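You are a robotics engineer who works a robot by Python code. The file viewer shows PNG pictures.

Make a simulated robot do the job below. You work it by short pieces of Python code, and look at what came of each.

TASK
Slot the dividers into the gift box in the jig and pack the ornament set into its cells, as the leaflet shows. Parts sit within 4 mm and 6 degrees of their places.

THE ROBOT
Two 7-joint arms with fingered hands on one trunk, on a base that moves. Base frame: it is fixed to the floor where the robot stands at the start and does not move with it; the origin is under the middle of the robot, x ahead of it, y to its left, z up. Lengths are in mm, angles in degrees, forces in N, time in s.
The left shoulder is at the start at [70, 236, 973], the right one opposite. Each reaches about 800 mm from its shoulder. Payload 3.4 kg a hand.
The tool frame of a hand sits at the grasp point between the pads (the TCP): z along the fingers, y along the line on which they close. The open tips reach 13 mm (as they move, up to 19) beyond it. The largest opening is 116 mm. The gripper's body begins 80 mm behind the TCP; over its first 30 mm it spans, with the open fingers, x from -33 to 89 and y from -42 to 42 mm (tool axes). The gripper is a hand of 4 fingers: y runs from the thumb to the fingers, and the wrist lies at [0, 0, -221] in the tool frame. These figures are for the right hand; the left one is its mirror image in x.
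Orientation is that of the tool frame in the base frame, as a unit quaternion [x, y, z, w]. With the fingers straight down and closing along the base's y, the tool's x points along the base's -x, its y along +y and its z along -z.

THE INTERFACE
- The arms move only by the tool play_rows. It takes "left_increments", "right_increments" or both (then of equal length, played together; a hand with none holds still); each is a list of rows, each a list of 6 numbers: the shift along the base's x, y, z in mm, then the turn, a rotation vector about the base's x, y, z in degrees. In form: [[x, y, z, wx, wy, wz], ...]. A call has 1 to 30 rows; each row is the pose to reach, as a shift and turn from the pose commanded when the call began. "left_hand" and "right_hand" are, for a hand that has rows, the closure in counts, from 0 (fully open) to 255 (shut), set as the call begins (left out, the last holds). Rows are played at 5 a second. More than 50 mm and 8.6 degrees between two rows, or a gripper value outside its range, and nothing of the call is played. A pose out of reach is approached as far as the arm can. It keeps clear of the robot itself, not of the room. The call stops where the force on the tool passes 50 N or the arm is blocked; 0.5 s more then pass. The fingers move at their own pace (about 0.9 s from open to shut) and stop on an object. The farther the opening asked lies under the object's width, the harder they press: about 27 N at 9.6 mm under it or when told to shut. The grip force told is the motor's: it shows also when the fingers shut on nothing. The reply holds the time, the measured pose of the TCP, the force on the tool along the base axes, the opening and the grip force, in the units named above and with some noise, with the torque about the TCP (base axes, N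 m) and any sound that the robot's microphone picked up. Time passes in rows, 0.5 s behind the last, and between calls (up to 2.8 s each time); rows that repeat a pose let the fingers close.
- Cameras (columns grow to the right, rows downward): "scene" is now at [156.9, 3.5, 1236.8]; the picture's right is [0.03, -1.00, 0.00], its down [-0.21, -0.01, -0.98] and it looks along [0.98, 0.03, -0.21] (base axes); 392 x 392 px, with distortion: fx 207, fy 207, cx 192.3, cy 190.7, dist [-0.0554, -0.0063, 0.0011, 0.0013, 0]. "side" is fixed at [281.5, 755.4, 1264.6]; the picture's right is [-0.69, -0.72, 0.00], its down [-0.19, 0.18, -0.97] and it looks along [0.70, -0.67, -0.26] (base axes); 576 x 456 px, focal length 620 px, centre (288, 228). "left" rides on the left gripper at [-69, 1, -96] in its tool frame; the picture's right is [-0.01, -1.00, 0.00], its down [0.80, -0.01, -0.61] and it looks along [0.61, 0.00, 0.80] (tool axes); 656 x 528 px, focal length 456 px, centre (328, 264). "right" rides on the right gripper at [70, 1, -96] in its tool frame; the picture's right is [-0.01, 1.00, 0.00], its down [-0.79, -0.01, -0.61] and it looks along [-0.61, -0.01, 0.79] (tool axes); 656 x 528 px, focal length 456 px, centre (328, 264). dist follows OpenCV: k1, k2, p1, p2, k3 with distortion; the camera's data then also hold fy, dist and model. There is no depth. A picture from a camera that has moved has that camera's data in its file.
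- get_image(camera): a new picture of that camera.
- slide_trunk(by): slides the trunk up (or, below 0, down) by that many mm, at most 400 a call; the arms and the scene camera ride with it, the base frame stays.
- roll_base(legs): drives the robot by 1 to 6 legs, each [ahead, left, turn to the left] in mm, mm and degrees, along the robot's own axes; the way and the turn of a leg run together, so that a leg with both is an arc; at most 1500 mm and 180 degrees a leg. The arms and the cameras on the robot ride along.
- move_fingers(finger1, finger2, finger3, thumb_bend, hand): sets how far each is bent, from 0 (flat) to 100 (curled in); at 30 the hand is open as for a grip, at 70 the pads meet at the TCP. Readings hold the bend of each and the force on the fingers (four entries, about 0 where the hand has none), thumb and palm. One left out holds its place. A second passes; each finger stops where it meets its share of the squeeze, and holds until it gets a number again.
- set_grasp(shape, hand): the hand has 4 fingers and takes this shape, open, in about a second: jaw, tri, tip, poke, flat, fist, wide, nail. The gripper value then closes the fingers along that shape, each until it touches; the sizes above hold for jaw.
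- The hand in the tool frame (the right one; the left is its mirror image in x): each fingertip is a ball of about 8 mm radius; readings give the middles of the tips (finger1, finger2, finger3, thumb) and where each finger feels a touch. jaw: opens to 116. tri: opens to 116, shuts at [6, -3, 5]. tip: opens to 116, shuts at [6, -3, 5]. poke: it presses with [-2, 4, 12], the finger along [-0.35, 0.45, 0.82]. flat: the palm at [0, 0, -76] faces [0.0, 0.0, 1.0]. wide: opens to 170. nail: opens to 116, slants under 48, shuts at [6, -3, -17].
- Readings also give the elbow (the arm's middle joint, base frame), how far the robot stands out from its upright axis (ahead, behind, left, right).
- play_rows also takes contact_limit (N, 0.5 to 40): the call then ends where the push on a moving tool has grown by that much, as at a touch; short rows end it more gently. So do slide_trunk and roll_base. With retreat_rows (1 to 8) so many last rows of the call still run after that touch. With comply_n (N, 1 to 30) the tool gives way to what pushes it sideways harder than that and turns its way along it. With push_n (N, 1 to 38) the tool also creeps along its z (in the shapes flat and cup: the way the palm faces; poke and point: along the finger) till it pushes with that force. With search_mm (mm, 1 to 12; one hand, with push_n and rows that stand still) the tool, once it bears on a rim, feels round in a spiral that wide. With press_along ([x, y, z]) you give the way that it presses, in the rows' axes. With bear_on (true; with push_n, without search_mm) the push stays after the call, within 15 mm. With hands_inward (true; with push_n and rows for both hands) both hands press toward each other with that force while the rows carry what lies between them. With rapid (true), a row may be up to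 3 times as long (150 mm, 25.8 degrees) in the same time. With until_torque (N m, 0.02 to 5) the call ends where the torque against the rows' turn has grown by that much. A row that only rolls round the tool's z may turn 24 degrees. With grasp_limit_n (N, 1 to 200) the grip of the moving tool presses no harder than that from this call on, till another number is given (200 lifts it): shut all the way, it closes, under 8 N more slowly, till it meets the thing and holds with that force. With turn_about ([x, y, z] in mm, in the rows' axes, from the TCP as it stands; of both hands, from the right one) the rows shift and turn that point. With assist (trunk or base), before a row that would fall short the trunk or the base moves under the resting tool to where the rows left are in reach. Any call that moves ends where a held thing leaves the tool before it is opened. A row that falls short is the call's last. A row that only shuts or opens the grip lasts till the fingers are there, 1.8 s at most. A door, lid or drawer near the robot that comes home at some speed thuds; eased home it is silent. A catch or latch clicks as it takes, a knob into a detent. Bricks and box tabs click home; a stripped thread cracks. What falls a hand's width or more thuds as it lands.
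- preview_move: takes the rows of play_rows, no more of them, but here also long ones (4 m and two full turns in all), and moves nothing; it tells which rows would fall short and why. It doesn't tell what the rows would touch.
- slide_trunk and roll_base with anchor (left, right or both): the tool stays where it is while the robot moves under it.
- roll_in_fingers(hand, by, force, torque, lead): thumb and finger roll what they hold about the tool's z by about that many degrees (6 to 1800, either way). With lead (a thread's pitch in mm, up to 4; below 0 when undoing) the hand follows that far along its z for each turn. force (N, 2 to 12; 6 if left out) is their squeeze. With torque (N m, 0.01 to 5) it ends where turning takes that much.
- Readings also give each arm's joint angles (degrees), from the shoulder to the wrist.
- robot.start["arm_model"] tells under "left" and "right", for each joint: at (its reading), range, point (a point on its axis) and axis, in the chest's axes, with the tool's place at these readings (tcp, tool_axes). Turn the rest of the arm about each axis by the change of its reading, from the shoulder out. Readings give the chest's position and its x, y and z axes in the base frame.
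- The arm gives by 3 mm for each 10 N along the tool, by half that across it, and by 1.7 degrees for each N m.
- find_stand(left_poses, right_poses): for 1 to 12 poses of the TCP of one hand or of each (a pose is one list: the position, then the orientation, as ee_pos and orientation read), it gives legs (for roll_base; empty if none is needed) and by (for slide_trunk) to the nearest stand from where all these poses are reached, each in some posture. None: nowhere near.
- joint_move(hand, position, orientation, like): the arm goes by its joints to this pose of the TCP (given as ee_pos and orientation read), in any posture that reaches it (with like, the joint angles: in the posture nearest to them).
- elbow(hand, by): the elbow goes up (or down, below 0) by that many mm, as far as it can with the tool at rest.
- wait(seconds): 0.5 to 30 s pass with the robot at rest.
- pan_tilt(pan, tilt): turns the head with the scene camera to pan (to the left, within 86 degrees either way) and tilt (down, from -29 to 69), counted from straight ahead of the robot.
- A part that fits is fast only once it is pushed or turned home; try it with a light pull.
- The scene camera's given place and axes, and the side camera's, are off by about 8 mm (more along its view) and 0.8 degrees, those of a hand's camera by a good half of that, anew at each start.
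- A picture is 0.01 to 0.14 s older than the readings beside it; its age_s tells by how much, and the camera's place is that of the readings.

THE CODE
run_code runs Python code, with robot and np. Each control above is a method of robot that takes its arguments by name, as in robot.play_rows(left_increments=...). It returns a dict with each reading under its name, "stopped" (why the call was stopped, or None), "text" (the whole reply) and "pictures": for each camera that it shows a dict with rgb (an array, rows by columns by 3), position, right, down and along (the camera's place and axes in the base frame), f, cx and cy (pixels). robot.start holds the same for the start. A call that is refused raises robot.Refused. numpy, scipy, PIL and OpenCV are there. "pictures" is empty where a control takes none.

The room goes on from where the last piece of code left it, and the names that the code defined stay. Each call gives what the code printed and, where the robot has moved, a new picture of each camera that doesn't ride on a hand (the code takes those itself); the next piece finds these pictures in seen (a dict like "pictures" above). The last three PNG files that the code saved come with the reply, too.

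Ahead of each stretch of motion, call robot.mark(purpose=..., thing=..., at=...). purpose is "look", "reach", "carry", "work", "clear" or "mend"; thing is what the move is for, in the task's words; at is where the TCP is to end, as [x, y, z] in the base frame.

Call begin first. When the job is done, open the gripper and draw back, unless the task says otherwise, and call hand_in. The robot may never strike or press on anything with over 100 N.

Request:
begin()

```text
The code runs in /workdir/runs/start0.
clock: 0.0
left_ee_pos: [391.2, 205.2, 1093.3]
left_orientation: [0.0, 1.0, 0.0, -0.001]
left_force: [-0.1, -0.1, -0.5]
left_moment: [-0.04, 0.01, 0.0]
left_finger_gap: 116.1
left_gripper_force: 0.1
left_shape: jaw
left_bend: [30.0, 30.0, 30.0, 30.0]
left_finger forces: [0.1, 0.0, 0.0, 0.0, 0.1, 0.0]
left_fingertips: [[-18.9, 66.2, 5.3], [20.0, 65.8, 4.3], [18.6, -65.9, 4.5], [-19.3, -65.6, 5.0]]
left_joint angles: [149.9, 38.9, -108.4, 83.9, -45.8, 115.2, -42.5]
left_elbow: [192.0, 386.8, 1167.7]
right_ee_pos: [546.5, -160.7, 1061.7]
right_orientation: [0.0, 1.0, 0.001, 0.0]
right_force: [-1.3, -0.2, 0.0]
right_moment: [0.0, 0.0, 0.01]
right_finger_gap: 115.8
right_gripper_force: 0.1
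right_shape: jaw
right_bend: [30.0, 30.0, 30.0, 30.0]
right_finger forces: [0.0, 0.0, 0.1, 0.1, 0.0, 0.1]
right_fingertips: [[19.0, 65.4, 4.8], [-19.5, 65.7, 5.0], [-18.5, -66.0, 4.5], [19.1, -65.7, 4.7]]
right_joint angles: [129.9, 7.6, -113.2, 31.3, -54.8, 115.1, 113.4]
right_elbow: [288.8, -246.4, 1138.3]
trunk travel left (down, up): [-480.0, 460.0]
robot x, y, heading: [3.8, -0.4, 0.1]
stands out: [594.0, 263.0, 461.0, 318.0]
chest position: [2.4, -0.6, 972.7]
chest axes: [[1.0, 0.0, -0.0028], [0.0, 1.0, -0.0005], [0.0028, 0.0005, 1.0]]
head pan, tilt: [1.6, 11.9]
at 0 s; pictures: scene, side
```

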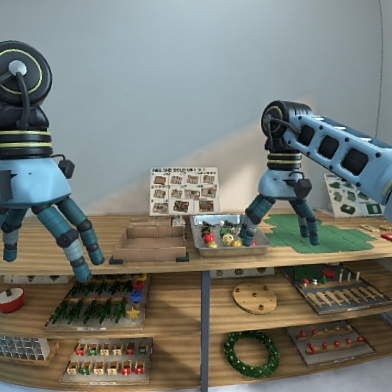

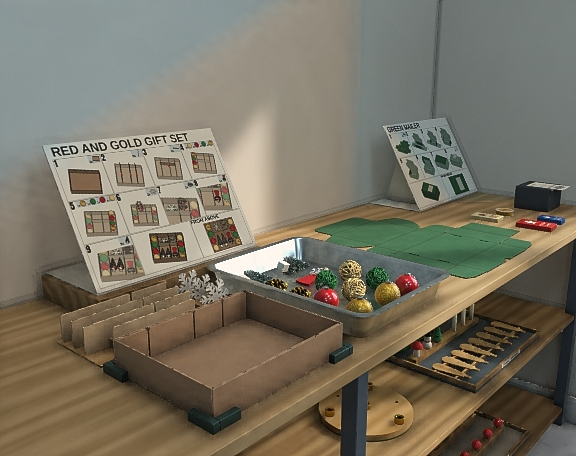

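```python
import cv2, pickle
from PIL import Image
print(robot.start.keys())
for k,v in robot.start['pictures'].items():
    print(k,{a:b for a,b in v.items() if a!='rgb'})
print(robot.start['arm_model'])
P={}
for c in ['scene','side','left','right']:
    r=robot.get_image(camera=c)
    P[c]=r['pictures'][c]
    print(c,{a:b for a,b in P[c].items() if a!='rgb'})
def save(name,img,s=1,box=None):
    im=Image.fromarray(img)
    if box: im=im.crop(box)
    im=im.resize((int(im.width*s),int(im.height*s)),Image.LANCZOS)
    im.save(name)
save('a.png',P['side']['rgb'],5,(30,115,270,310))
save('l.png',P['left']['rgb'],1.5)
save('r.png',P['right']['rgb'],1.5)
```

```text
dict_keys(['stopped', 'text', 'clock', 'left_ee_pos', 'left_orientation', 'left_force', 'left_moment', 'left_finger_gap', 'left_gripper_force', 'left_shape', 'left_bend', 'left_finger forces', 'left_fingertips', 'left_joint angles', 'left_elbow', 'right_ee_pos', 'right_orientation', 'right_force', 'right_moment', 'right_finger_gap', 'right_gripper_force', 'right_shape', 'right_bend', 'right_finger forces', 'right_fingertips', 'right_joint angles', 'right_elbow', 'trunk travel left (down, up)', 'robot x, y, heading', 'stands out', 'chest position', 'chest axes', 'head pan, tilt', 'pictures', 'arm_model'])
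scene {'position': array([ 156.9,    3.5, 1236.8]), 'right': array([ 2.780e-02, -9.996e-01,  4.000e-04]), 'down': array([-0.2085, -0.0062, -0.978 ]), 'along': array([ 0.9776,  0.0271, -0.2086]), 'f': 207.0, 'cx': 192.3, 'cy': 190.7, 'fy': 207.0, 'dist': array([-0.0554, -0.0063,  0.0011,  0.0013,  0.    ]), 'model': 'radial', 'age_s': 0.049}
right {'position': array([ 476. , -159.9, 1158.8]), 'right': array([7.6e-03, 1.0e+00, 5.0e-04]), 'down': array([ 0.7954, -0.0064,  0.6061]), 'along': array([ 0.6061, -0.0041, -0.7953]), 'f': 456.0, 'cx': 328.0, 'cy': 264.0, 'age_s': 0.043}
left {'position': array([ 460.1,  205.2, 1188.6]), 'right': array([ 7.3e-03, -1.0e+00,  5.0e-04]), 'down': array([-0.7931, -0.0055,  0.6091]), 'along': array([-0.609 , -0.0049, -0.7931]), 'f': 456.0, 'cx': 328.0, 'cy': 264.0, 'age_s': 0.032}
side {'position': array([ 281.5,  755.4, 1264.6]), 'right': array([-0.6932, -0.7208,  0.    ]), 'down': array([-0.187 ,  0.1798, -0.9658]), 'along': array([ 0.6961, -0.6694, -0.2594]), 'f': 619.9, 'cx': 288.0, 'cy': 228.0, 'age_s': 0.076}
{'left': {'at': [149.89, 38.88, -108.38, 83.86, -45.77, 115.21, -42.5], 'range': [[-66.0, 170.0], [-23.0, 147.0], [-147.0, 147.0], [2.0, 144.0], [-164.0, 164.0], [-115.0, 115.0], [-172.0, 172.0]], 'point': [[67.3, 168.7, 0.4], [67.3, 235.6, 0.4], [99.2, 287.1, 55.7], [190.0, 386.1, 195.2], [258.4, 341.4, 255.0], [384.1, 203.6, 343.4], [384.3, 203.6, 288.4]], 'axis': [[0.0, -1.0, -0.0005], [-0.8665, -0.0002, 0.4992], [-0.3886, -0.6274, -0.6748], [0.7235, 0.2457, -0.6451], [-0.6089, 0.6675, -0.4286], [0.7378, 0.675, 0.0032], [-0.0044, 0.0001, 1.0]], 'slides': [False, False, False, False, False, False, False], 'tcp': [385.0, 203.6, 122.0], 'tool_axes': [[-1.0, 0.0008, -0.0044], [0.0008, 1.0, -0.0001], [0.0044, -0.0001, -1.0]]}, 'right':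 {'at': [129.88, 7.59, -113.24, 31.26, -54.8, 115.1, 113.43], 'range': [[-66.0, 170.0], [-23.0, 147.0], [-147.0, 147.0], [2.0, 144.0], [-164.0, 164.0], [-115.0, 115.0], [-172.0, 172.0]], 'point': [[67.3, -169.6, 0.2], [67.3, -236.5, 0.2], [129.6, -247.4, 52.5], [284.8, -246.6, 168.1], [368.1, -236.0, 224.8], [539.1, -161.7, 313.3], [539.4, -161.7, 258.3]], 'axis': [[0.0, -1.0, -0.0005], [0.6433, 0.0003, -0.7657], [0.759, -0.1323, 0.6376], [-0.5512, 0.3907, 0.7372], [0.8286, 0.3597, 0.4289], [-0.3974, 0.9176, -0.0017], [0.0055, 0.0006, -1.0]], 'slides': [False, False, False, False, False, False, False], 'tcp': [540.3, -161.6, 91.9], 'tool_axes': [[-1.0, 0.0001, -0.0055], [0.0001, 1.0, 0.0006], [0.0055, 0.0006, -1.0]]}}
scene {'position': array([ 156.9,    3.5, 1236.8]), 'right': array([ 2.780e-02, -9.996e-01,  4.000e-04]), 'down': array([-0.2085, -0.0062, -0.978 ]), 'along': array([ 0.9776,  0.0271, -0.2086]), 'f': 207.0, 'cx': 192.3, 'cy': 190.7, 'fy': 207.0, 'dist': array([-0.0554, -0.0063,  0.0011,  0.0013,  0.    ]), 'model': 'radial', 'age_s': 0.049}
side {'position': array([ 281.5,  755.4, 1264.6]), 'right': array([-0.6932, -0.7208,  0.    ]), 'down': array([-0.187 ,  0.1798, -0.9658]), 'along': array([ 0.6961, -0.6694, -0.2594]), 'f': 619.9, 'cx': 288.0, 'cy': 228.0, 'age_s': 0.076}
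left {'position': array([ 460.1,  205.2, 1188.6]), 'right': array([ 7.3e-03, -1.0e+00,  5.0e-04]), 'down': array([-0.7931, -0.0055,  0.6091]), 'along': array([-0.609 , -0.0049, -0.7931]), 'f': 456.0, 'cx': 328.0, 'cy': 264.0, 'age_s': 0.032}
right {'position': array([ 476. , -159.9, 1158.8]), 'right': array([7.6e-03, 1.0e+00, 5.0e-04]), 'down': array([ 0.7954, -0.0064,  0.6061]), 'along': array([ 0.6061, -0.0041, -0.7953]), 'f': 456.0, 'cx': 328.0, 'cy': 264.0, 'age_s': 0.043}
at 0 s; pictures: a.png, l.png, r.png
```

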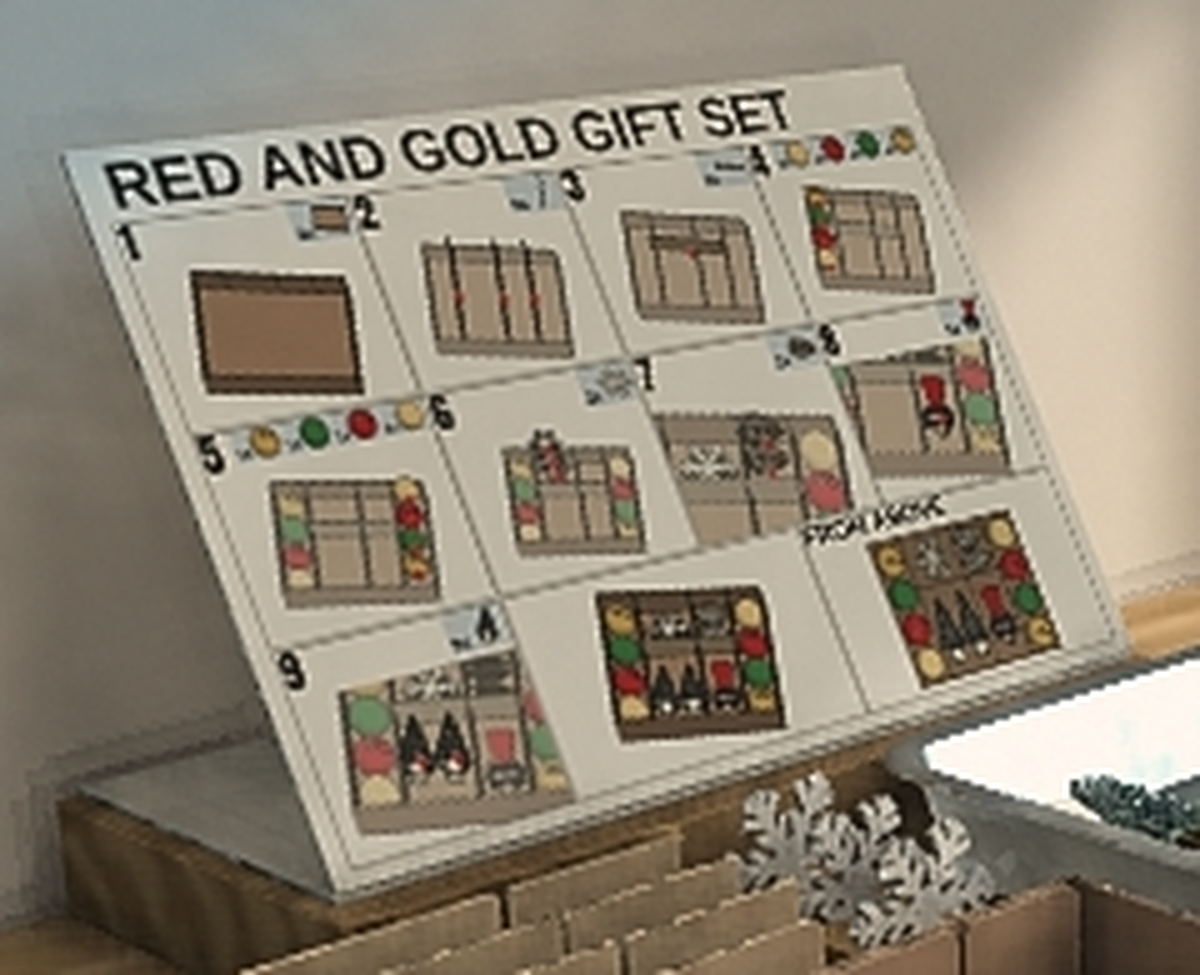

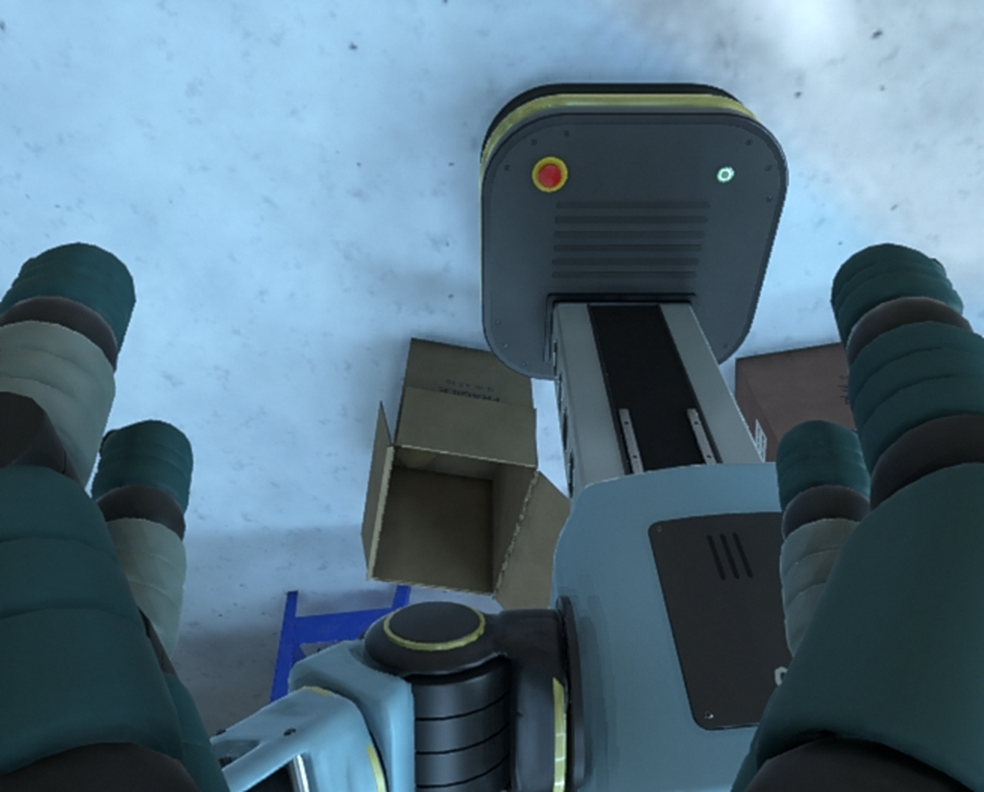

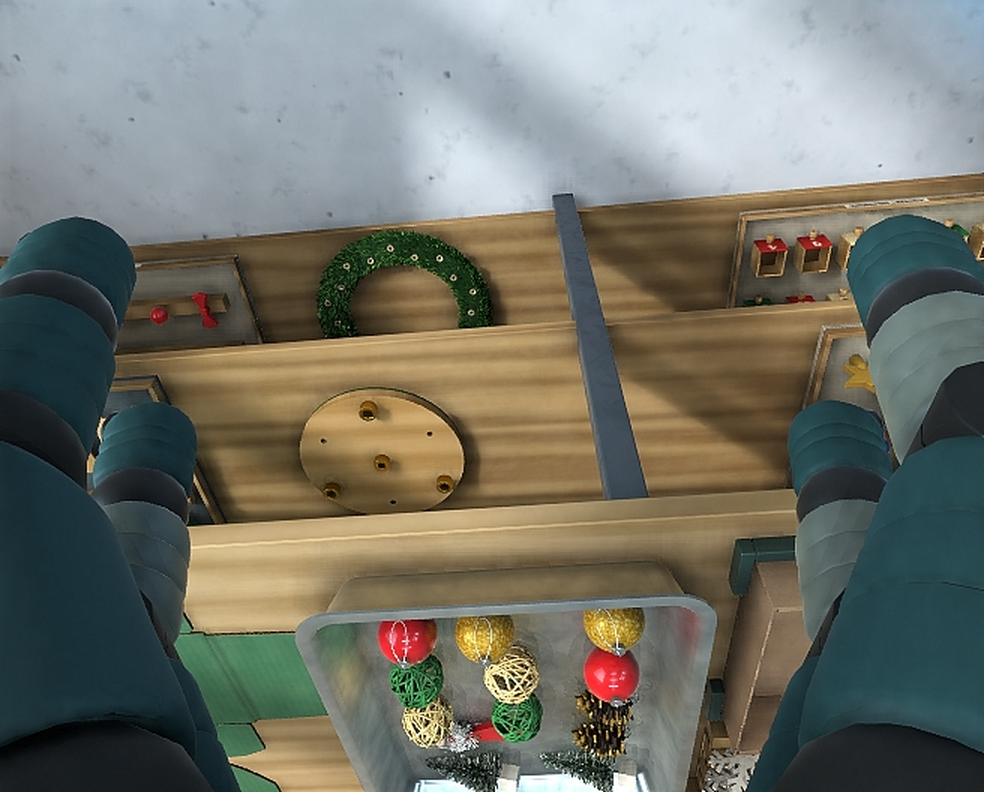

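```python
def grab(c,n=1):
    ims=[]
    for i in range(n):
        p=robot.get_image(camera=c)['pictures'][c]
        ims.append(p['rgb'].astype(float))
    p=dict(p); p['rgb']=np.clip(np.mean(ims,0),0,255).astype(np.uint8)
    return p
S0=grab('side',6); C0=grab('scene',6)
save('a.png',S0['rgb'],5,(45,250,305,445))
save('b.png',S0['rgb'],5,(200,220,460,380))
save('c.png',C0['rgb'],7,(95,155,285,285))
```

```text
at 0 s; pictures: a.png, b.png, c.png
```

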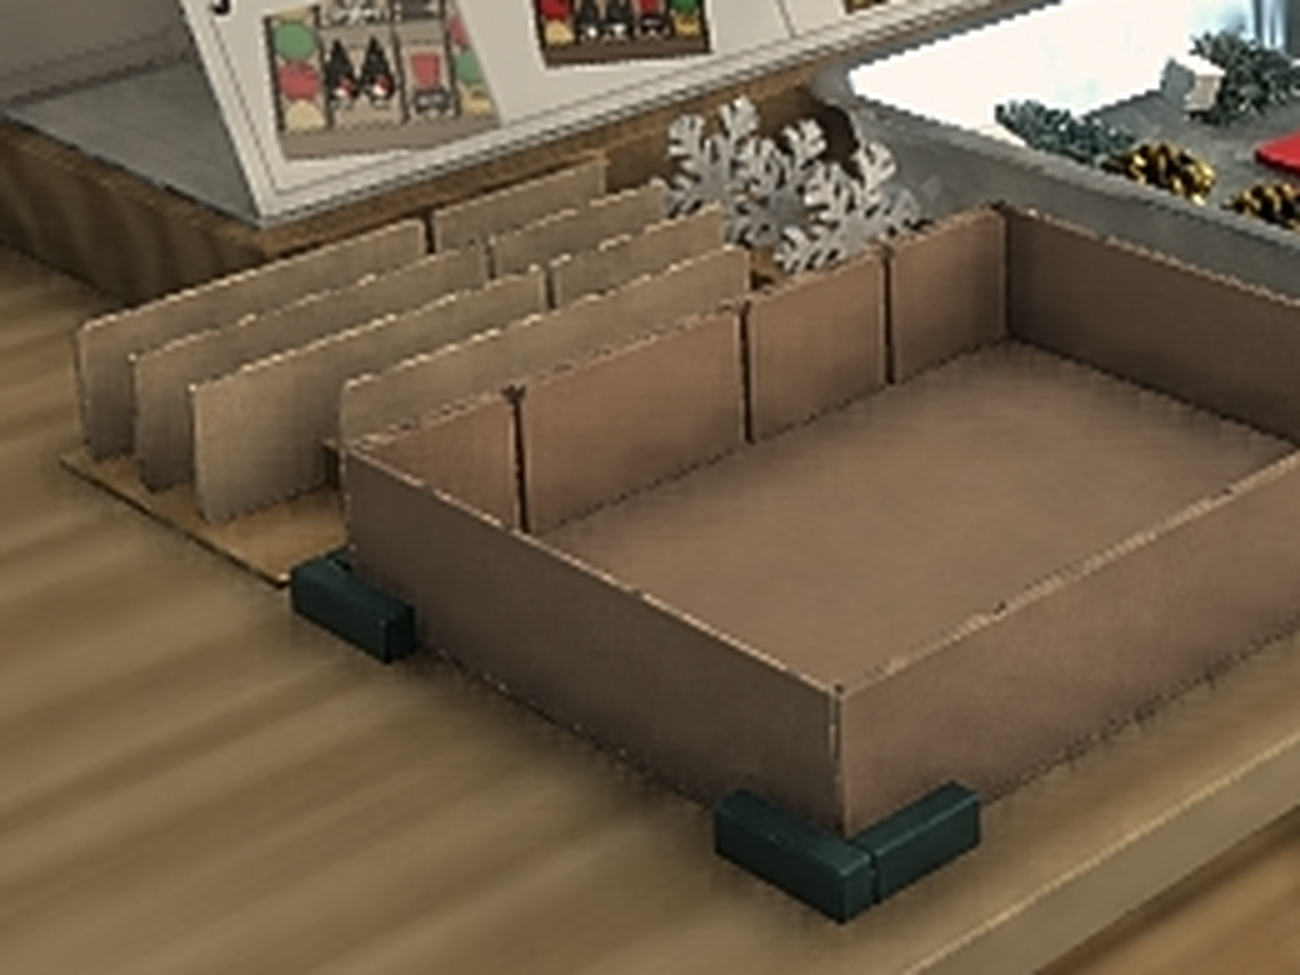

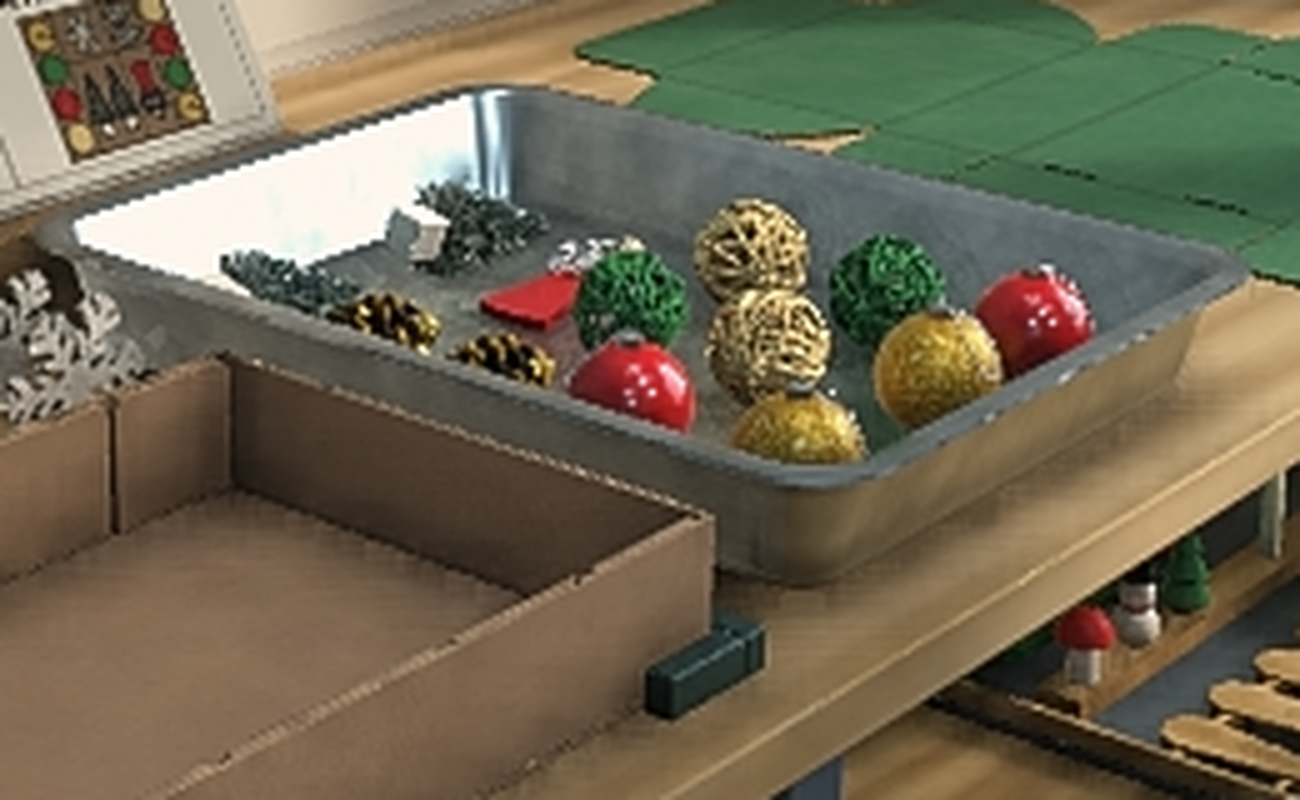

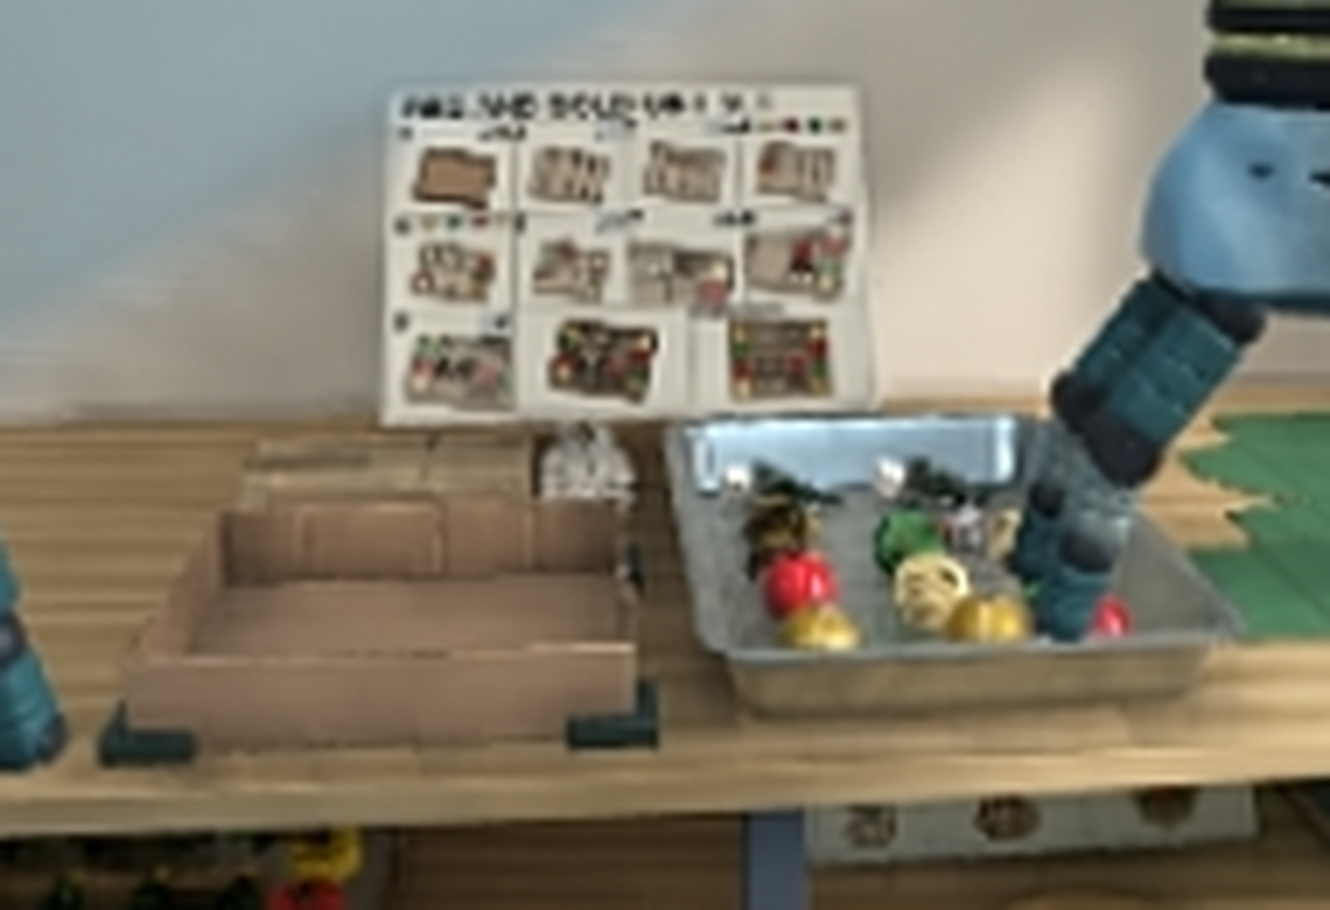

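```python
from scipy.spatial.transform import Rotation as Rot
from scipy.optimize import least_squares
def camR(p):
    R=np.array([p['right'],p['down'],p['along']],float)
    U,_,Vt=np.linalg.svd(R); return U@Vt
def Kof(p): return np.array([[p['f'],0,p['cx']],[0,p.get('fy',p['f']),p['cy']],[0,0,1.]])
def ray(p,uv):
    uv=np.array(uv,float)
    if 'dist' in p:
        n=cv2.undistortPoints(uv.reshape(1,1,2),Kof(p),np.array(p['dist'])).ravel()
    else: n=np.array([(uv[0]-p['cx'])/p['f'],(uv[1]-p['cy'])/p['f']])
    d=camR(p).T@np.array([n[0],n[1],1.]); return np.array(p['position'],float),d/np.linalg.norm(d)
def proj(p,X):
    X=np.array(X,float); one=X.ndim==1; X=X.reshape(-1,3)
    c=(X-np.array(p['position']))@camR(p).T
    if 'dist' in p:
        u=cv2.projectPoints(c.reshape(-1,1,3),np.zeros(3),np.zeros(3),Kof(p),np.array(p['dist']))[0].reshape(-1,2)
    else: u=np.stack([p['f']*c[:,0]/c[:,2]+p['cx'],p['f']*c[:,1]/c[:,2]+p['cy']],1)
    return u[0] if one else u
def tri(obs):
    A=np.zeros((3,3));b=np.zeros(3);rs=[]
    for p,uv in obs:
        o,d=ray(p,uv);M=np.eye(3)-np.outer(d,d);A+=M;b+=M@o;rs.append((o,d))
    X=np.linalg.solve(A,b)
    return X,[np.linalg.norm(np.cross(X-o,d)) for o,d in rs]
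def onz(p,uv,z):
    o,d=ray(p,uv); return o+d*(z-o[2])/d[2]
np.set_printoptions(precision=1,suppress=True,linewidth=160)
def A_(u,v): return (45+u/5-.5,250+v/5-.5)
def B_(u,v): return (200+u/5-.5,220+v/5-.5)
def C_(u,v): return (95+u/7-.5,155+v/7-.5)
def L_(u,v): return (30+u/5-.5,115+v/5-.5)
pts={'box NL top':(A_(838,690),C_(125,660)),'box NR top':(B_(712,515),C_(635,648)),'box FL top':(A_(345,447),C_(220,512)),'box FR top':(A_(1003,207),C_(620,502)),
'box FR in':(A_(1010,340),C_(615,573)),'jig NL':(A_(843,922),C_(102,765)),'leaf TL':(L_(62,152),C_(385,85)),'leaf TR':(L_(905,65),C_(857,88)),'leaf BL':(L_(337,897),C_(380,425)),
'red1':(B_(632,397),C_(800,585)),'ratt':(B_(768,347),C_(932,590)),'slot1':(A_(515,392),C_(303,510)),'slot2':(A_(745,305),C_(440,507)),'slot3':(A_(886,250),C_(530,505))}
for k,(a,b) in pts.items():
    print(k,*tri([(S0,a),(C0,b)]))
src=np.float32([L_(62,152),L_(905,65),L_(1135,655),L_(337,897)])
W,H=1680,1188
Hm=cv2.getPerspectiveTransform(src,np.float32([[0,0],[W,0],[W,H],[0,H]]))
save('a.png',cv2.warpPerspective(S0['rgb'],Hm,(W,H),flags=cv2.INTER_LANCZOS4))
```

```text
box NL top [865.6 328.7 858.2] [np.float64(1.3481456493958386), np.float64(1.34814564939584)]
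box NR top [888.5  51.1 858.2] [np.float64(0.028570311235716777), np.float64(0.028570311235741337)]
box FL top [1081.9  349.8  858. ] [np.float64(2.9877046442064663), np.float64(2.9877046442060844)]
box FR top [1102.4   74.5  859.1] [np.float64(0.8180600004082029), np.float64(0.8180600004083957)]
box FR in [1095.5   77.9  809.5] [np.float64(1.216787090966483), np.float64(1.216787090966534)]
jig NL [850.4 340.8 802.9] [np.float64(1.4173077406775372), np.float64(1.4173077406776025)]
leaf TL [1401.3  297.6 1118.7] [np.float64(0.09439758970767709), np.float64(0.09439758970772358)]
leaf TR [1442.3 -113.3 1115.4] [np.float64(2.3487078142258886), np.float64(2.34870781422584)]
leaf BL [1266.9  281.1  859.8] [np.float64(3.592570263268993), np.float64(3.5925702632690166)]
red1 [1013.2  -46.1  837.9] [np.float64(1.0964945061367055), np.float64(1.096494506136768)]
ratt [1018.6 -130.8  833.5] [np.float64(0.49090658303513446), np.float64(0.4909065830353228)]
slot1 [1081.5  291.4  859.3] [np.float64(1.7009180530622983), np.float64(1.7009180530622954)]
slot2 [1089.7  197.9  859.4] [np.float64(1.4405394272846455), np.float64(1.4405394272846836)]
slot3 [1092.6  135.8  861. ] [np.float64(1.7401771317900858), np.float64(1.740177131790003)]
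at 0 s; pictures: a.png
```

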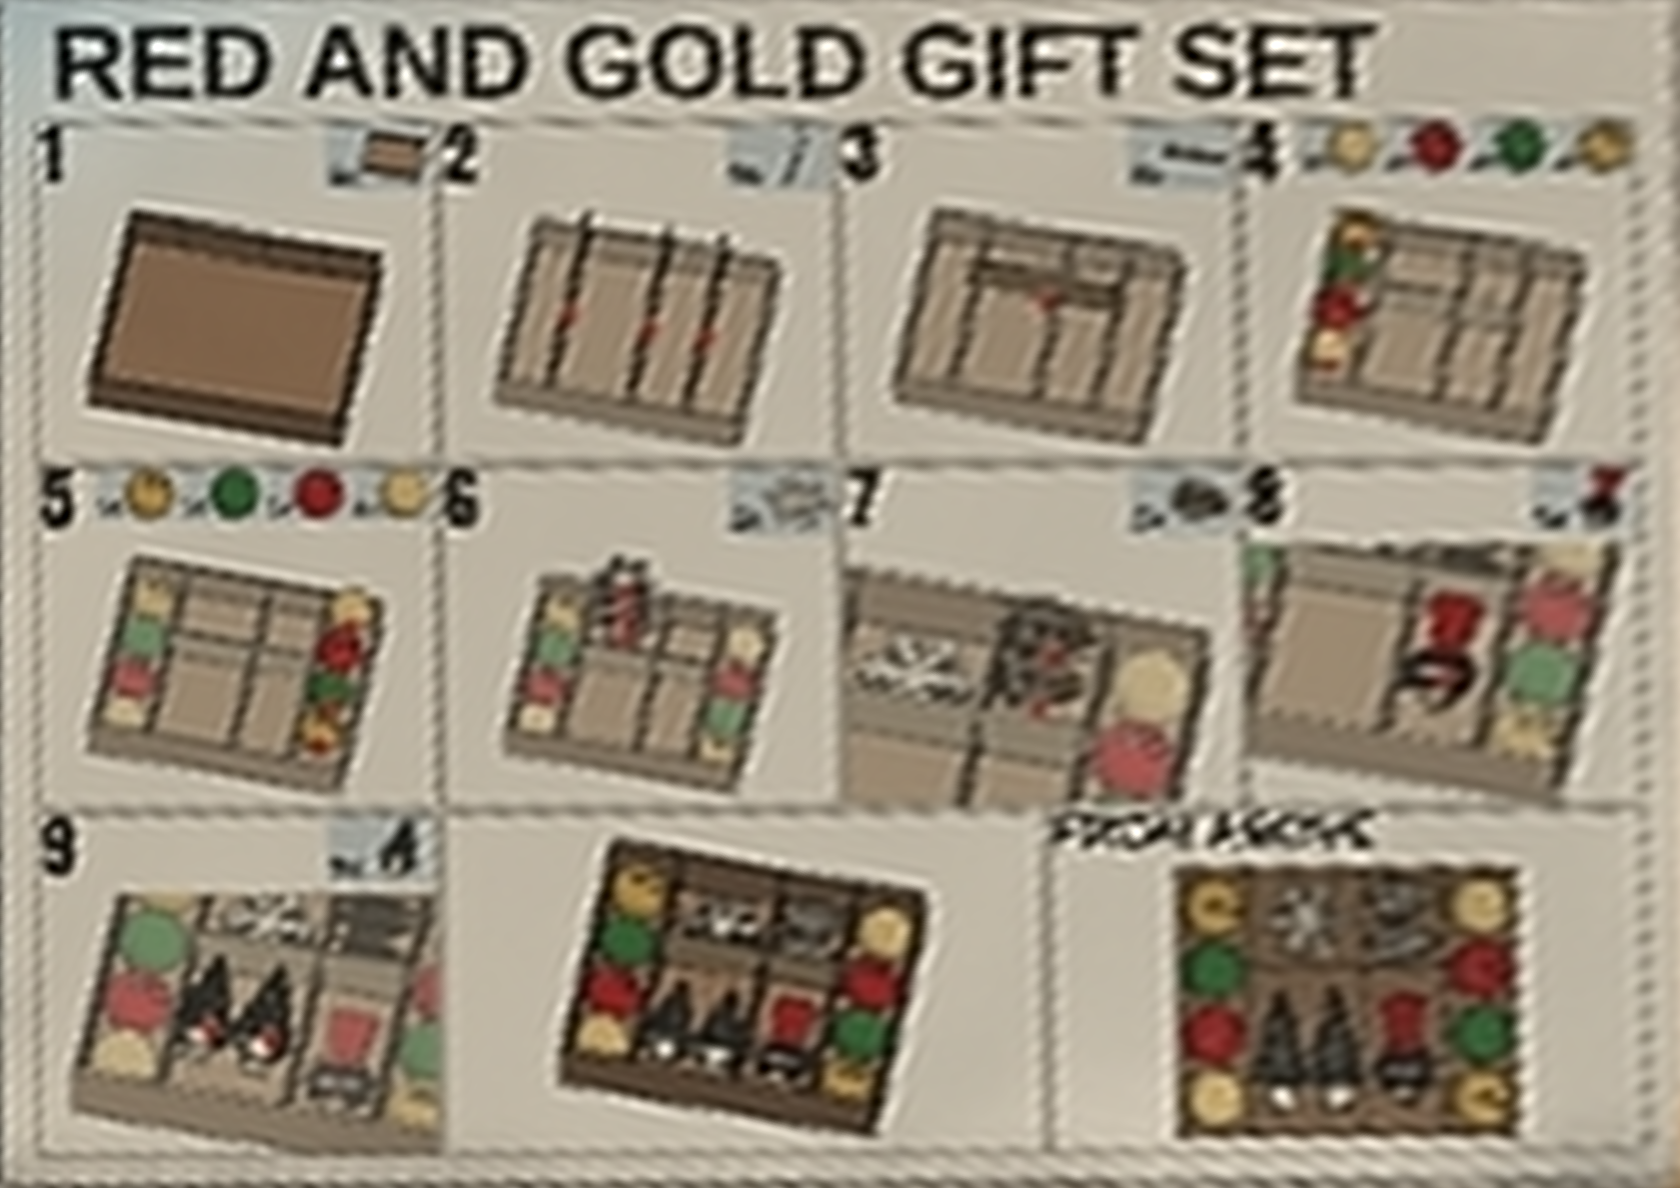

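```python
for n,(a,b,c) in {'d1':((80,328),(428,218),(605,152)),'d2':((135,355),(487,243),(662,182)),'d3':((192,387),(548,265),(722,205)),'x':((343,385),(550,310),(748,245))}.items():
    print(n,[onz(S0,A_(*q),858) for q in (a,b,c)])
print('rack',onz(S0,A_(60,460),806),onz(S0,A_(280,587),806))
print('edge',onz(S0,A_(905,975),805),onz(S0,A_(1300,735),805),onz(S0,B_(1300,385),805))
R0=P['right']
print('edge R',onz(R0,(200/1.5,548/1.5),805),onz(R0,(780/1.5,510/1.5),805))
print('leg foot',onz(R0,(563/1.5,195/1.5),0), 'shelf edge',[onz(R0,(800/1.5,190/1.5),z) for z in (50,100,150,200)])
L0=P['left']
print('base',[onz(L0,(640/1.5,85/1.5),z) for z in (0,50,100,150,200,250)])
print([onz(L0,(790/1.5,180/1.5),z) for z in (0,100,200,250)],[onz(L0,(480/1.5,180/1.5),z) for z in (0,100,200,250)])
print('plinth',onz(S0,L_(337,900),855),onz(S0,L_(60,795),855))
AM=robot.start['arm_model']
def fk(hand,q,full=False):
    m=AM[hand]; T=np.eye(4); pts=[]
    for i in range(7):
        a=np.array(m['axis'][i]);a=a/np.linalg.norm(a);p=np.array(m['point'][i])
        pts.append(T[:3,:3]@p+T[:3,3])
        R=Rot.from_rotvec(a*np.radians(q[i]-m['at'][i])).as_matrix()
        Ti=np.eye(4);Ti[:3,:3]=R;Ti[:3,3]=p-R@p;T=T@Ti
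    pos=T[:3,:3]@np.array(m['tcp'])+T[:3,3];R=T[:3,:3]@np.array(m['tool_axes']).T
    return (pos,R,np.array(pts)) if full else (pos,R)
for h in ('left','right'):
    p=np.array(AM[h]['point']);print(np.linalg.norm(p[3]-p[1]),np.linalg.norm(p[5]-p[3]))
def Rdown(yaw): return Rot.from_euler('z',yaw,degrees=True)*Rot.from_quat([0,1,0,0])
for yaw in (95,-85):
  print(yaw,robot.find_stand(right_poses=[[1200,270,845]+list(Rdown(yaw).as_quat()),[980,280,845]+list(Rdown(5).as_quat())]))
  print(yaw,robot.find_stand(left_poses=[[1200,270,845]+list(Rdown(yaw).as_quat()),[980,280,845]+list(Rdown(5).as_quat())]))
```

```text
d1 [array([1232.6,  364.7,  858. ]), array([1242.7,  229.2,  858. ]), array([1258.3,  143.7,  858. ])]
d2 [array([1198.7,  361.5,  858. ]), array([1206.2,  226.8,  858. ]), array([1215.2,  146.6,  858. ])]
d3 [array([1162.2,  359.8,  858. ]), array([1173.1,  222.5,  858. ]), array([1179.6,  144.5,  858. ])]
x [array([1130.4,  324.5,  858. ]), array([1137.7,  243.9,  858. ]), array([1140.2,  161. ,  858. ])]
rack [1249.4  369.2  806. ] [1114.1  359.1  806. ]
edge [821.2 344.1 805. ] [833.5 192.  805. ] [ 888.7 -310.3  805. ]
edge R [ 893.3 -391.4  805. ] [854.1  52.  805. ]
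leg foot [920.2 -39.1   0. ] shelf edge [array([895.6, 348.2,  50. ]), array([876.7, 325.3, 100. ]), array([857.8, 302.4, 150. ]), array([838.8, 279.5, 200. ])]
base [array([185.9, -37.8,   0. ]), array([197.4, -27.6,  50. ]), array([208.9, -17.4, 100. ]), array([220.5,  -7.1, 150. ]), array([232. ,   3.1, 200. ]), array([243.5,  13.3, 250. ])]
[array([  31.3, -324.2,    0. ]), array([  67.4, -279.6,  100. ]), array([ 103.5, -235.1,  200. ]), array([ 121.5, -212.8,  250. ])] [array([ 27.4, 222.6,   0. ]), array([ 63.8, 221.1, 100. ]), array([100.2, 219.7, 200. ]), array([118.4, 218.9, 250. ])]
plinth [1285.4  272.5  855. ] [1469.5  297.   855. ]
275.05014088343967 304.8676762137961
274.95212310509623 304.8926696396619
95 {'stopped': None, 'text': 'legs: [[600.0, 300.0, 0.0], [0.0, 0.0, 30.0]]\nby: 0.0', 'legs': [[600.0, 300.0, 0.0], [0.0, 0.0, 30.0]], 'by': 0.0, 'pictures': {}}
95 {'stopped': None, 'text': 'legs: [[600.0, 0.0, 0.0], [0.0, 0.0, -30.0]]\nby: 0.0', 'legs': [[600.0, 0.0, 0.0], [0.0, 0.0, -30.0]], 'by': 0.0, 'pictures': {}}
-85 {'stopped': None, 'text': 'legs: [[600.0, 300.0, 0.0], [0.0, 0.0, 30.0]]\nby: 0.0', 'legs': [[600.0, 300.0, 0.0], [0.0, 0.0, 30.0]], 'by': 0.0, 'pictures': {}}
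-85 {'stopped': None, 'text': 'legs: [[600.0, 0.0, 0.0], [0.0, 0.0, -30.0]]\nby: 0.0', 'legs': [[600.0, 0.0, 0.0], [0.0, 0.0, -30.0]], 'by': 0.0, 'pictures': {}}
at 0 s; pictures: scene, side
```

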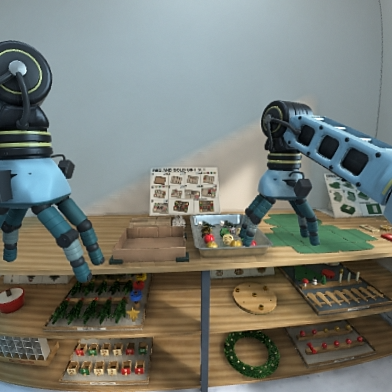

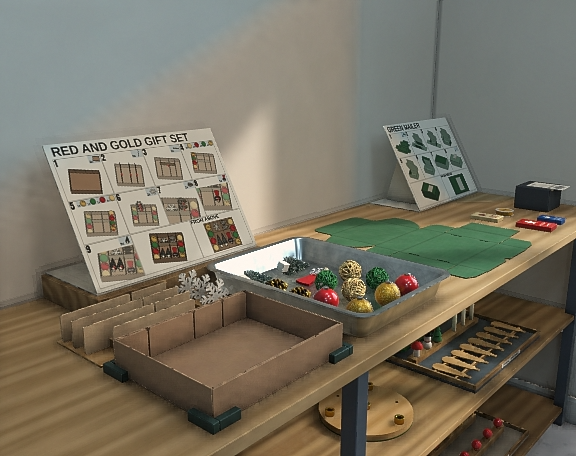

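```python
def chestT(x,y,hd,z):
    return np.array([x,y,z],float),Rot.from_euler('z',hd,degrees=True).as_matrix()
def ik(hand,pos,R,ch,q0=None,w=0.02):
    o,Rc=ch; pc=Rc.T@(np.array(pos,float)-o); Rt=Rc.T@R
    rg=np.array(AM[hand]['range']); mid=rg.mean(1); half=(rg[:,1]-rg[:,0])/2
    if q0 is None: q0=np.array(AM[hand]['at'])
    q0=np.clip(q0,rg[:,0]+.5,rg[:,1]-.5)
    def f(q):
        p,Rr=fk(hand,q)
        return np.r_[p-pc,200*Rot.from_matrix(Rr@Rt.T).as_rotvec(),w*(q-q0),2*((q-mid)/half)**8]
    s=least_squares(f,q0,bounds=(rg[:,0],rg[:,1]),max_nfev=60)
    return s.x,np.linalg.norm(s.fun[:6])
poses={'d1':([1243,255,848],95),'d1up':([1243,255,920],95),'d1b':([1243,255,848],-85),'boxL':([975,282,848],5),'boxLup':([975,282,930],5),'ballNL':([895,303,840],5),'ballNL90':([895,303,840],95),'ballNR':([915,80,840],5),'tree':([1190,-150,820],5),'tree90':([1190,-150,820],95),'tree-90':([1190,-150,820],-85),'ballT':([990,-215,835],5),'ballT90':([990,-215,835],95),'ballT-90':([990,-215,835],-85)}
for st in [(545,250,35,1150),(560,250,25,1150)]:
    ch=chestT(*st);print(st,'shoulder',ch[0]+ch[1]@np.array([67,-236,0]))
    for k,(p,yaw) in poses.items():
        q,e=ik('right',p,Rdown(yaw).as_matrix(),ch)
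        print('  ',k,q,round(e,1),ch[0]+ch[1]@fk('right',q,True)[2][3])
print(tri([(S0,(357,380)),(C0,(205.5,275))]))
save('a.png',P['left']['rgb'],3,(300,30,560,280))
```

```text
(545, 250, 35, 1150) shoulder [ 735.2   95.1 1150. ]
   d1 [  93.4   44.4 -115.4   55.2  -74.4   72.9   37.9] 0.0 [1010.1   76.1 1151.2]
   d1up [ 102.1   46.2 -115.2   58.3  -74.1   80.8   39. ] 0.0 [1007.3   65.9 1182.1]
   d1b [  81.2   22.9 -147.     2.   -22.    85.8  172. ] 67.5 [ 994.5  163.7 1087.4]
   boxL [ 125.6   49.9 -147.   121.5  -77.9   54.9  172. ] 21.0 [ 986.5   27.1 1240.5]
   boxLup [ 141.3   50.8 -147.   126.   -68.7   63.5  172. ] 11.5 [ 961.4    6.3 1279.9]
   ballNL [ 125.2   36.2 -147.   123.6  -65.5   47.5  172. ] 51.0 [ 986.3   88.2 1263.4]
   ballNL90 [ 100.    51.7 -119.7  134.6 -101.1   70.2  113.2] 0.0 [1004.5   39.8 1169.3]
   ballNR [  93.3  118.5 -117.4  144.  -106.4   79.2  147.4] 23.8 [ 793.  -173.3 1130.5]
   tree [  97.8   93.4 -120.1   60.6  -79.2   70.6   85.4] 0.0 [ 901.7 -124.  1137. ]
   tree90 [  98.1   93.4 -120.3   60.6  -79.2   70.7   -4.5] 0.0 [ 901.7 -124.  1136.9]
   tree-90 [-11.   98.2 -27.4  60.6 -61.2  62.2 172. ] 0.3 [ 916.6 -111.2 1170.9]
   ballT [  83.6  136.9 -105.7  101.1  -89.3   69.6   83.4] 0.0 [ 706.4 -178.2 1162. ]
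   ballT90 [  83.8  137.  -105.7  101.1  -89.4   69.7   -6.6] 0.0 [ 706.2 -178.2 1161.4]
   ballT-90 [ 35.8 130.5 -95.2 101.  -53.7  40.9 161.8] 0.1 [ 789.2 -144.4 1274.6]
(560, 250, 25, 1150) shoulder [ 720.5   64.4 1150. ]
   d1 [  89.9   24.4 -113.6   40.2  -71.5   75.1   33.3] 0.0 [ 994.1   93.1 1138.8]
   d1up [  98.    26.6 -113.3   44.5  -70.8   81.8   34.9] 0.0 [ 994.2   82.1 1175.3]
   d1b [  81.8   11.  -147.     2.   -22.5   82.4  172. ] 70.1 [ 977.   142.8 1088.3]
   boxL [ 126.5   24.6 -147.   116.4  -65.9   44.   172. ] 9.5 [ 961.7   66.4 1283. ]
   boxLup [ 137.7   30.5 -141.8  121.   -60.8   54.4  172. ] 0.1 [ 936.9   28.6 1316.6]
   ballNL [ 132.2    5.9 -147.   120.7  -48.2   34.8  172. ] 28.3 [ 924.1  144.9 1316.9]
   ballNL90 [ 100.2   35.2 -117.7  127.3  -96.5   67.7  111.3] 0.0 [ 993.2   39.8 1179.7]
   ballNR [  96.1   98.8 -119.8  144.  -107.2   78.3  157.1] 14.4 [ 822.6 -190.9 1134. ]
   tree [  94.9   79.  -119.6   60.8  -76.6   69.3   89. ] 0.0 [ 902.6 -142.2 1142.7]
   tree90 [  94.4   79.1 -118.8   60.8  -76.8   69.4   -0.9] 0.0 [ 902.4 -142.3 1142.3]
   tree-90 [ 110.4   72.5 -147.    55.9  -60.3   64.9  172. ] 8.1 [ 919.2 -126.  1161.6]
   ballT [  97.   127.  -109.2  104.6  -97.7   78.1   89.1] 0.0 [ 692.6 -208.  1122.8]
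   ballT90 [  94.9  126.6 -108.5  104.6  -96.7   76.9   -0.7] 0.0 [ 693.9 -208.6 1128.4]
   ballT-90 [ 131.9  137.6 -117.8  104.6 -118.2  100.1  172. ] 0.1 [ 690.6 -174.2 1016.4]
(array([920.3, -30.1, 713.7]), [np.float64(1.6520013366857886), np.float64(1.6520013366858166)])
at 0 s; pictures: a.png
```

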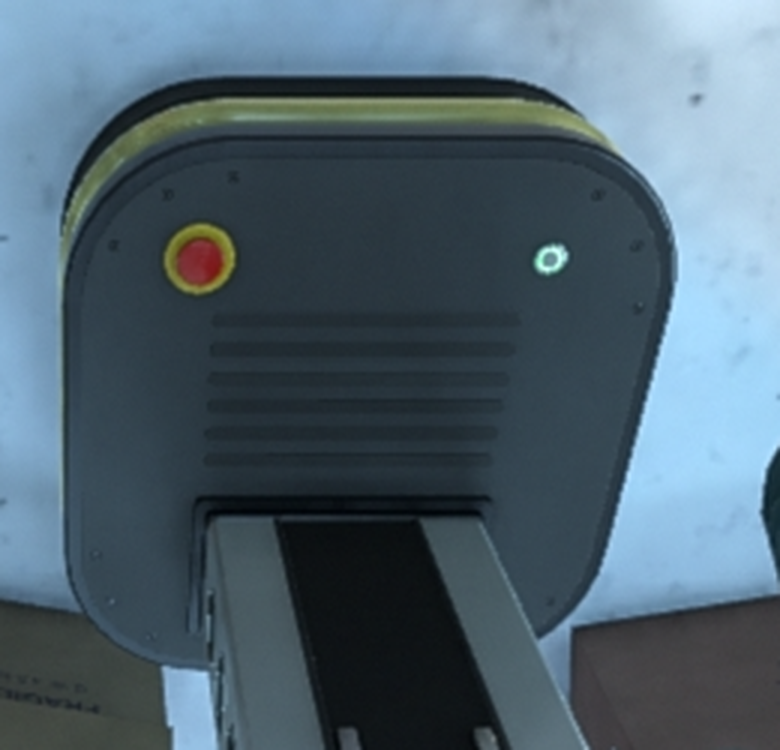

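```python
def rep(hand,poses,st):
    ch=chestT(*st);q=None
    print(hand,'shoulder',ch[0]+ch[1]@np.array([67,236 if hand=='left' else -236,0]))
    for k,(p,yaw) in poses.items():
        q,e=ik(hand,p,Rdown(yaw).as_matrix(),ch)
        print('  ',k,yaw,q,round(e,1),ch[0]+ch[1]@fk(hand,q,True)[2][3])
st=(615,60,-5,1140)
rep('left',{'d1':([1243,255,848],95),'d1up':([1243,255,930],95),'d1b':([1243,255,848],-85),'boxL':([975,282,848],5),'boxL2':([975,282,930],185),'boxR':([985,125,930],5),'boxR2':([985,125,930],185),'NL':([895,303,850],5),'NL2':([895,303,850],95),'NL3':([895,303,850],-85),'green':([1065,-135,835],5),'green2':([1065,-135,835],-85),'green3':([1065,-135,835],95),'flake':([1170,100,850],95)},st)
rep('right',{'tree':([1190,-150,820],95),'tree2':([1180,-30,820],95),'tree3':([1180,-30,820],-85),'cellNL':([940,255,820],5),'cellNL2':([940,255,820],185),'cone':([1060,165,820],5),'cone2':([1060,165,820],95),'ballNR':([915,80,840],5),'ballFR':([1070,95,840],95),'ballT':([990,-215,835],5)},st)
```

```text
left shoulder [ 702.3  289.3 1140. ]
   d1 95 [  95.2   25.1 -119.5   50.7  -68.2   72.6   31. ] 0.0 [ 968.2  359.3 1150.3]
   d1up 95 [ 104.3   26.4 -119.3   53.3  -65.7   80.3   31.4] 0.0 [ 961.8  365.8 1190.9]
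   d1b -85 [  92.6   26.2 -113.2   50.7  -73.7   74.8 -148.2] 0.0 [ 967.3  363.4 1141.4]
   boxL 5 [ 105.    73.5 -121.3  133.5  -98.6   74.9  -20.1] 0.0 [ 825.8  534.4 1152.5]
   boxL2 185 [ 141.7   53.8 -144.2  144.   -90.1   69.8 -172. ] 63.2 [ 846.9  487.7 1264. ]
   boxR 5 [ 118.4   36.1 -116.2  123.   -74.6   71.1   -1. ] 0.0 [ 927.4  410.2 1242.3]
   boxR2 185 [  91.7   39.7  -89.7  124.9  -89.9   91.4 -172. ] 14.4 [ 943.6  421.1 1148. ]
   NL 5 [  91.    87.5 -109.9  144.  -101.3   80.7  -22.8] 20.3 [ 764.9  556.6 1131.5]
   NL2 95 [  90.7   87.6 -109.6  144.  -101.3   80.7   67.2] 20.3 [ 764.8  556.6 1131.4]
   NL3 -85 [  91.2   87.5 -110.1  144.  -101.3   80.7 -112.8] 20.3 [ 765.   556.6 1131.5]
   green 5 [ 79.4 -23.  -93.   39.6 -97.1  83.1 -16.7] 1.1 [ 926.4  135.6 1095.2]
   green2 -85 [  79.5  -23.   -93.1   39.6  -96.9   83.  -106.7] 1.1 [ 926.5  135.6 1095.5]
   green3 95 [ 79.4 -23.  -92.9  39.6 -97.2  83.1  73.3] 1.1 [ 926.4  135.6 1095.1]
   flake 95 [ 100.1   14.6 -120.6   68.8  -69.3   68.3   57.5] 0.0 [ 974.7  310.3 1174.1]
right shoulder [ 661.2 -180.9 1140. ]
   tree 95 [  90.4   18.5 -113.5   54.9  -75.7   71.4   24. ] 0.0 [ 922.9 -266.2 1131.3]
   tree2 95 [  89.2    2.7 -113.    48.9  -74.9   72.4   34. ] 0.0 [ 935.8 -191.8 1125.9]
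   tree3 -85 [  79.7  -15.5 -147.     2.   -28.2   82.5  172. ] 60.8 [ 919.2 -115.4 1071. ]
   cellNL 5 [  67.3  -23.   -90.    69.1 -112.8   87.8  171.9] 14.4 [ 894.3  -68.1 1047.9]
   cellNL2 185 [ 67.2 -23.  -90.   69.1  67.1 -87.8 171.9] 14.4 [ 894.2  -68.  1047.7]
   cone 5 [  84.9  -16.9 -104.8   55.6  -86.4   76.4  152.8] 0.0 [ 921.7  -97.7 1111.1]
   cone2 95 [  84.5  -16.8 -104.1   55.7  -87.2   76.8   62.8] 0.1 [ 921.7  -98.1 1109.4]
   ballNR 5 [ 134.3  -17.4 -132.5  111.6  -44.8   33.1  165.4] 0.1 [ 865.   -96.9 1304.6]
   ballFR 95 [  94.8   -3.3 -111.2   72.5  -78.3   71.3   63. ] 0.0 [ 935.4 -162.7 1153.3]
   ballT 5 [ 101.5   61.9 -119.   119.6  -94.5   71.1  137. ] 0.0 [ 791.3 -423.2 1156.9]
at 0 s; pictures: none, as the robot has not moved
```

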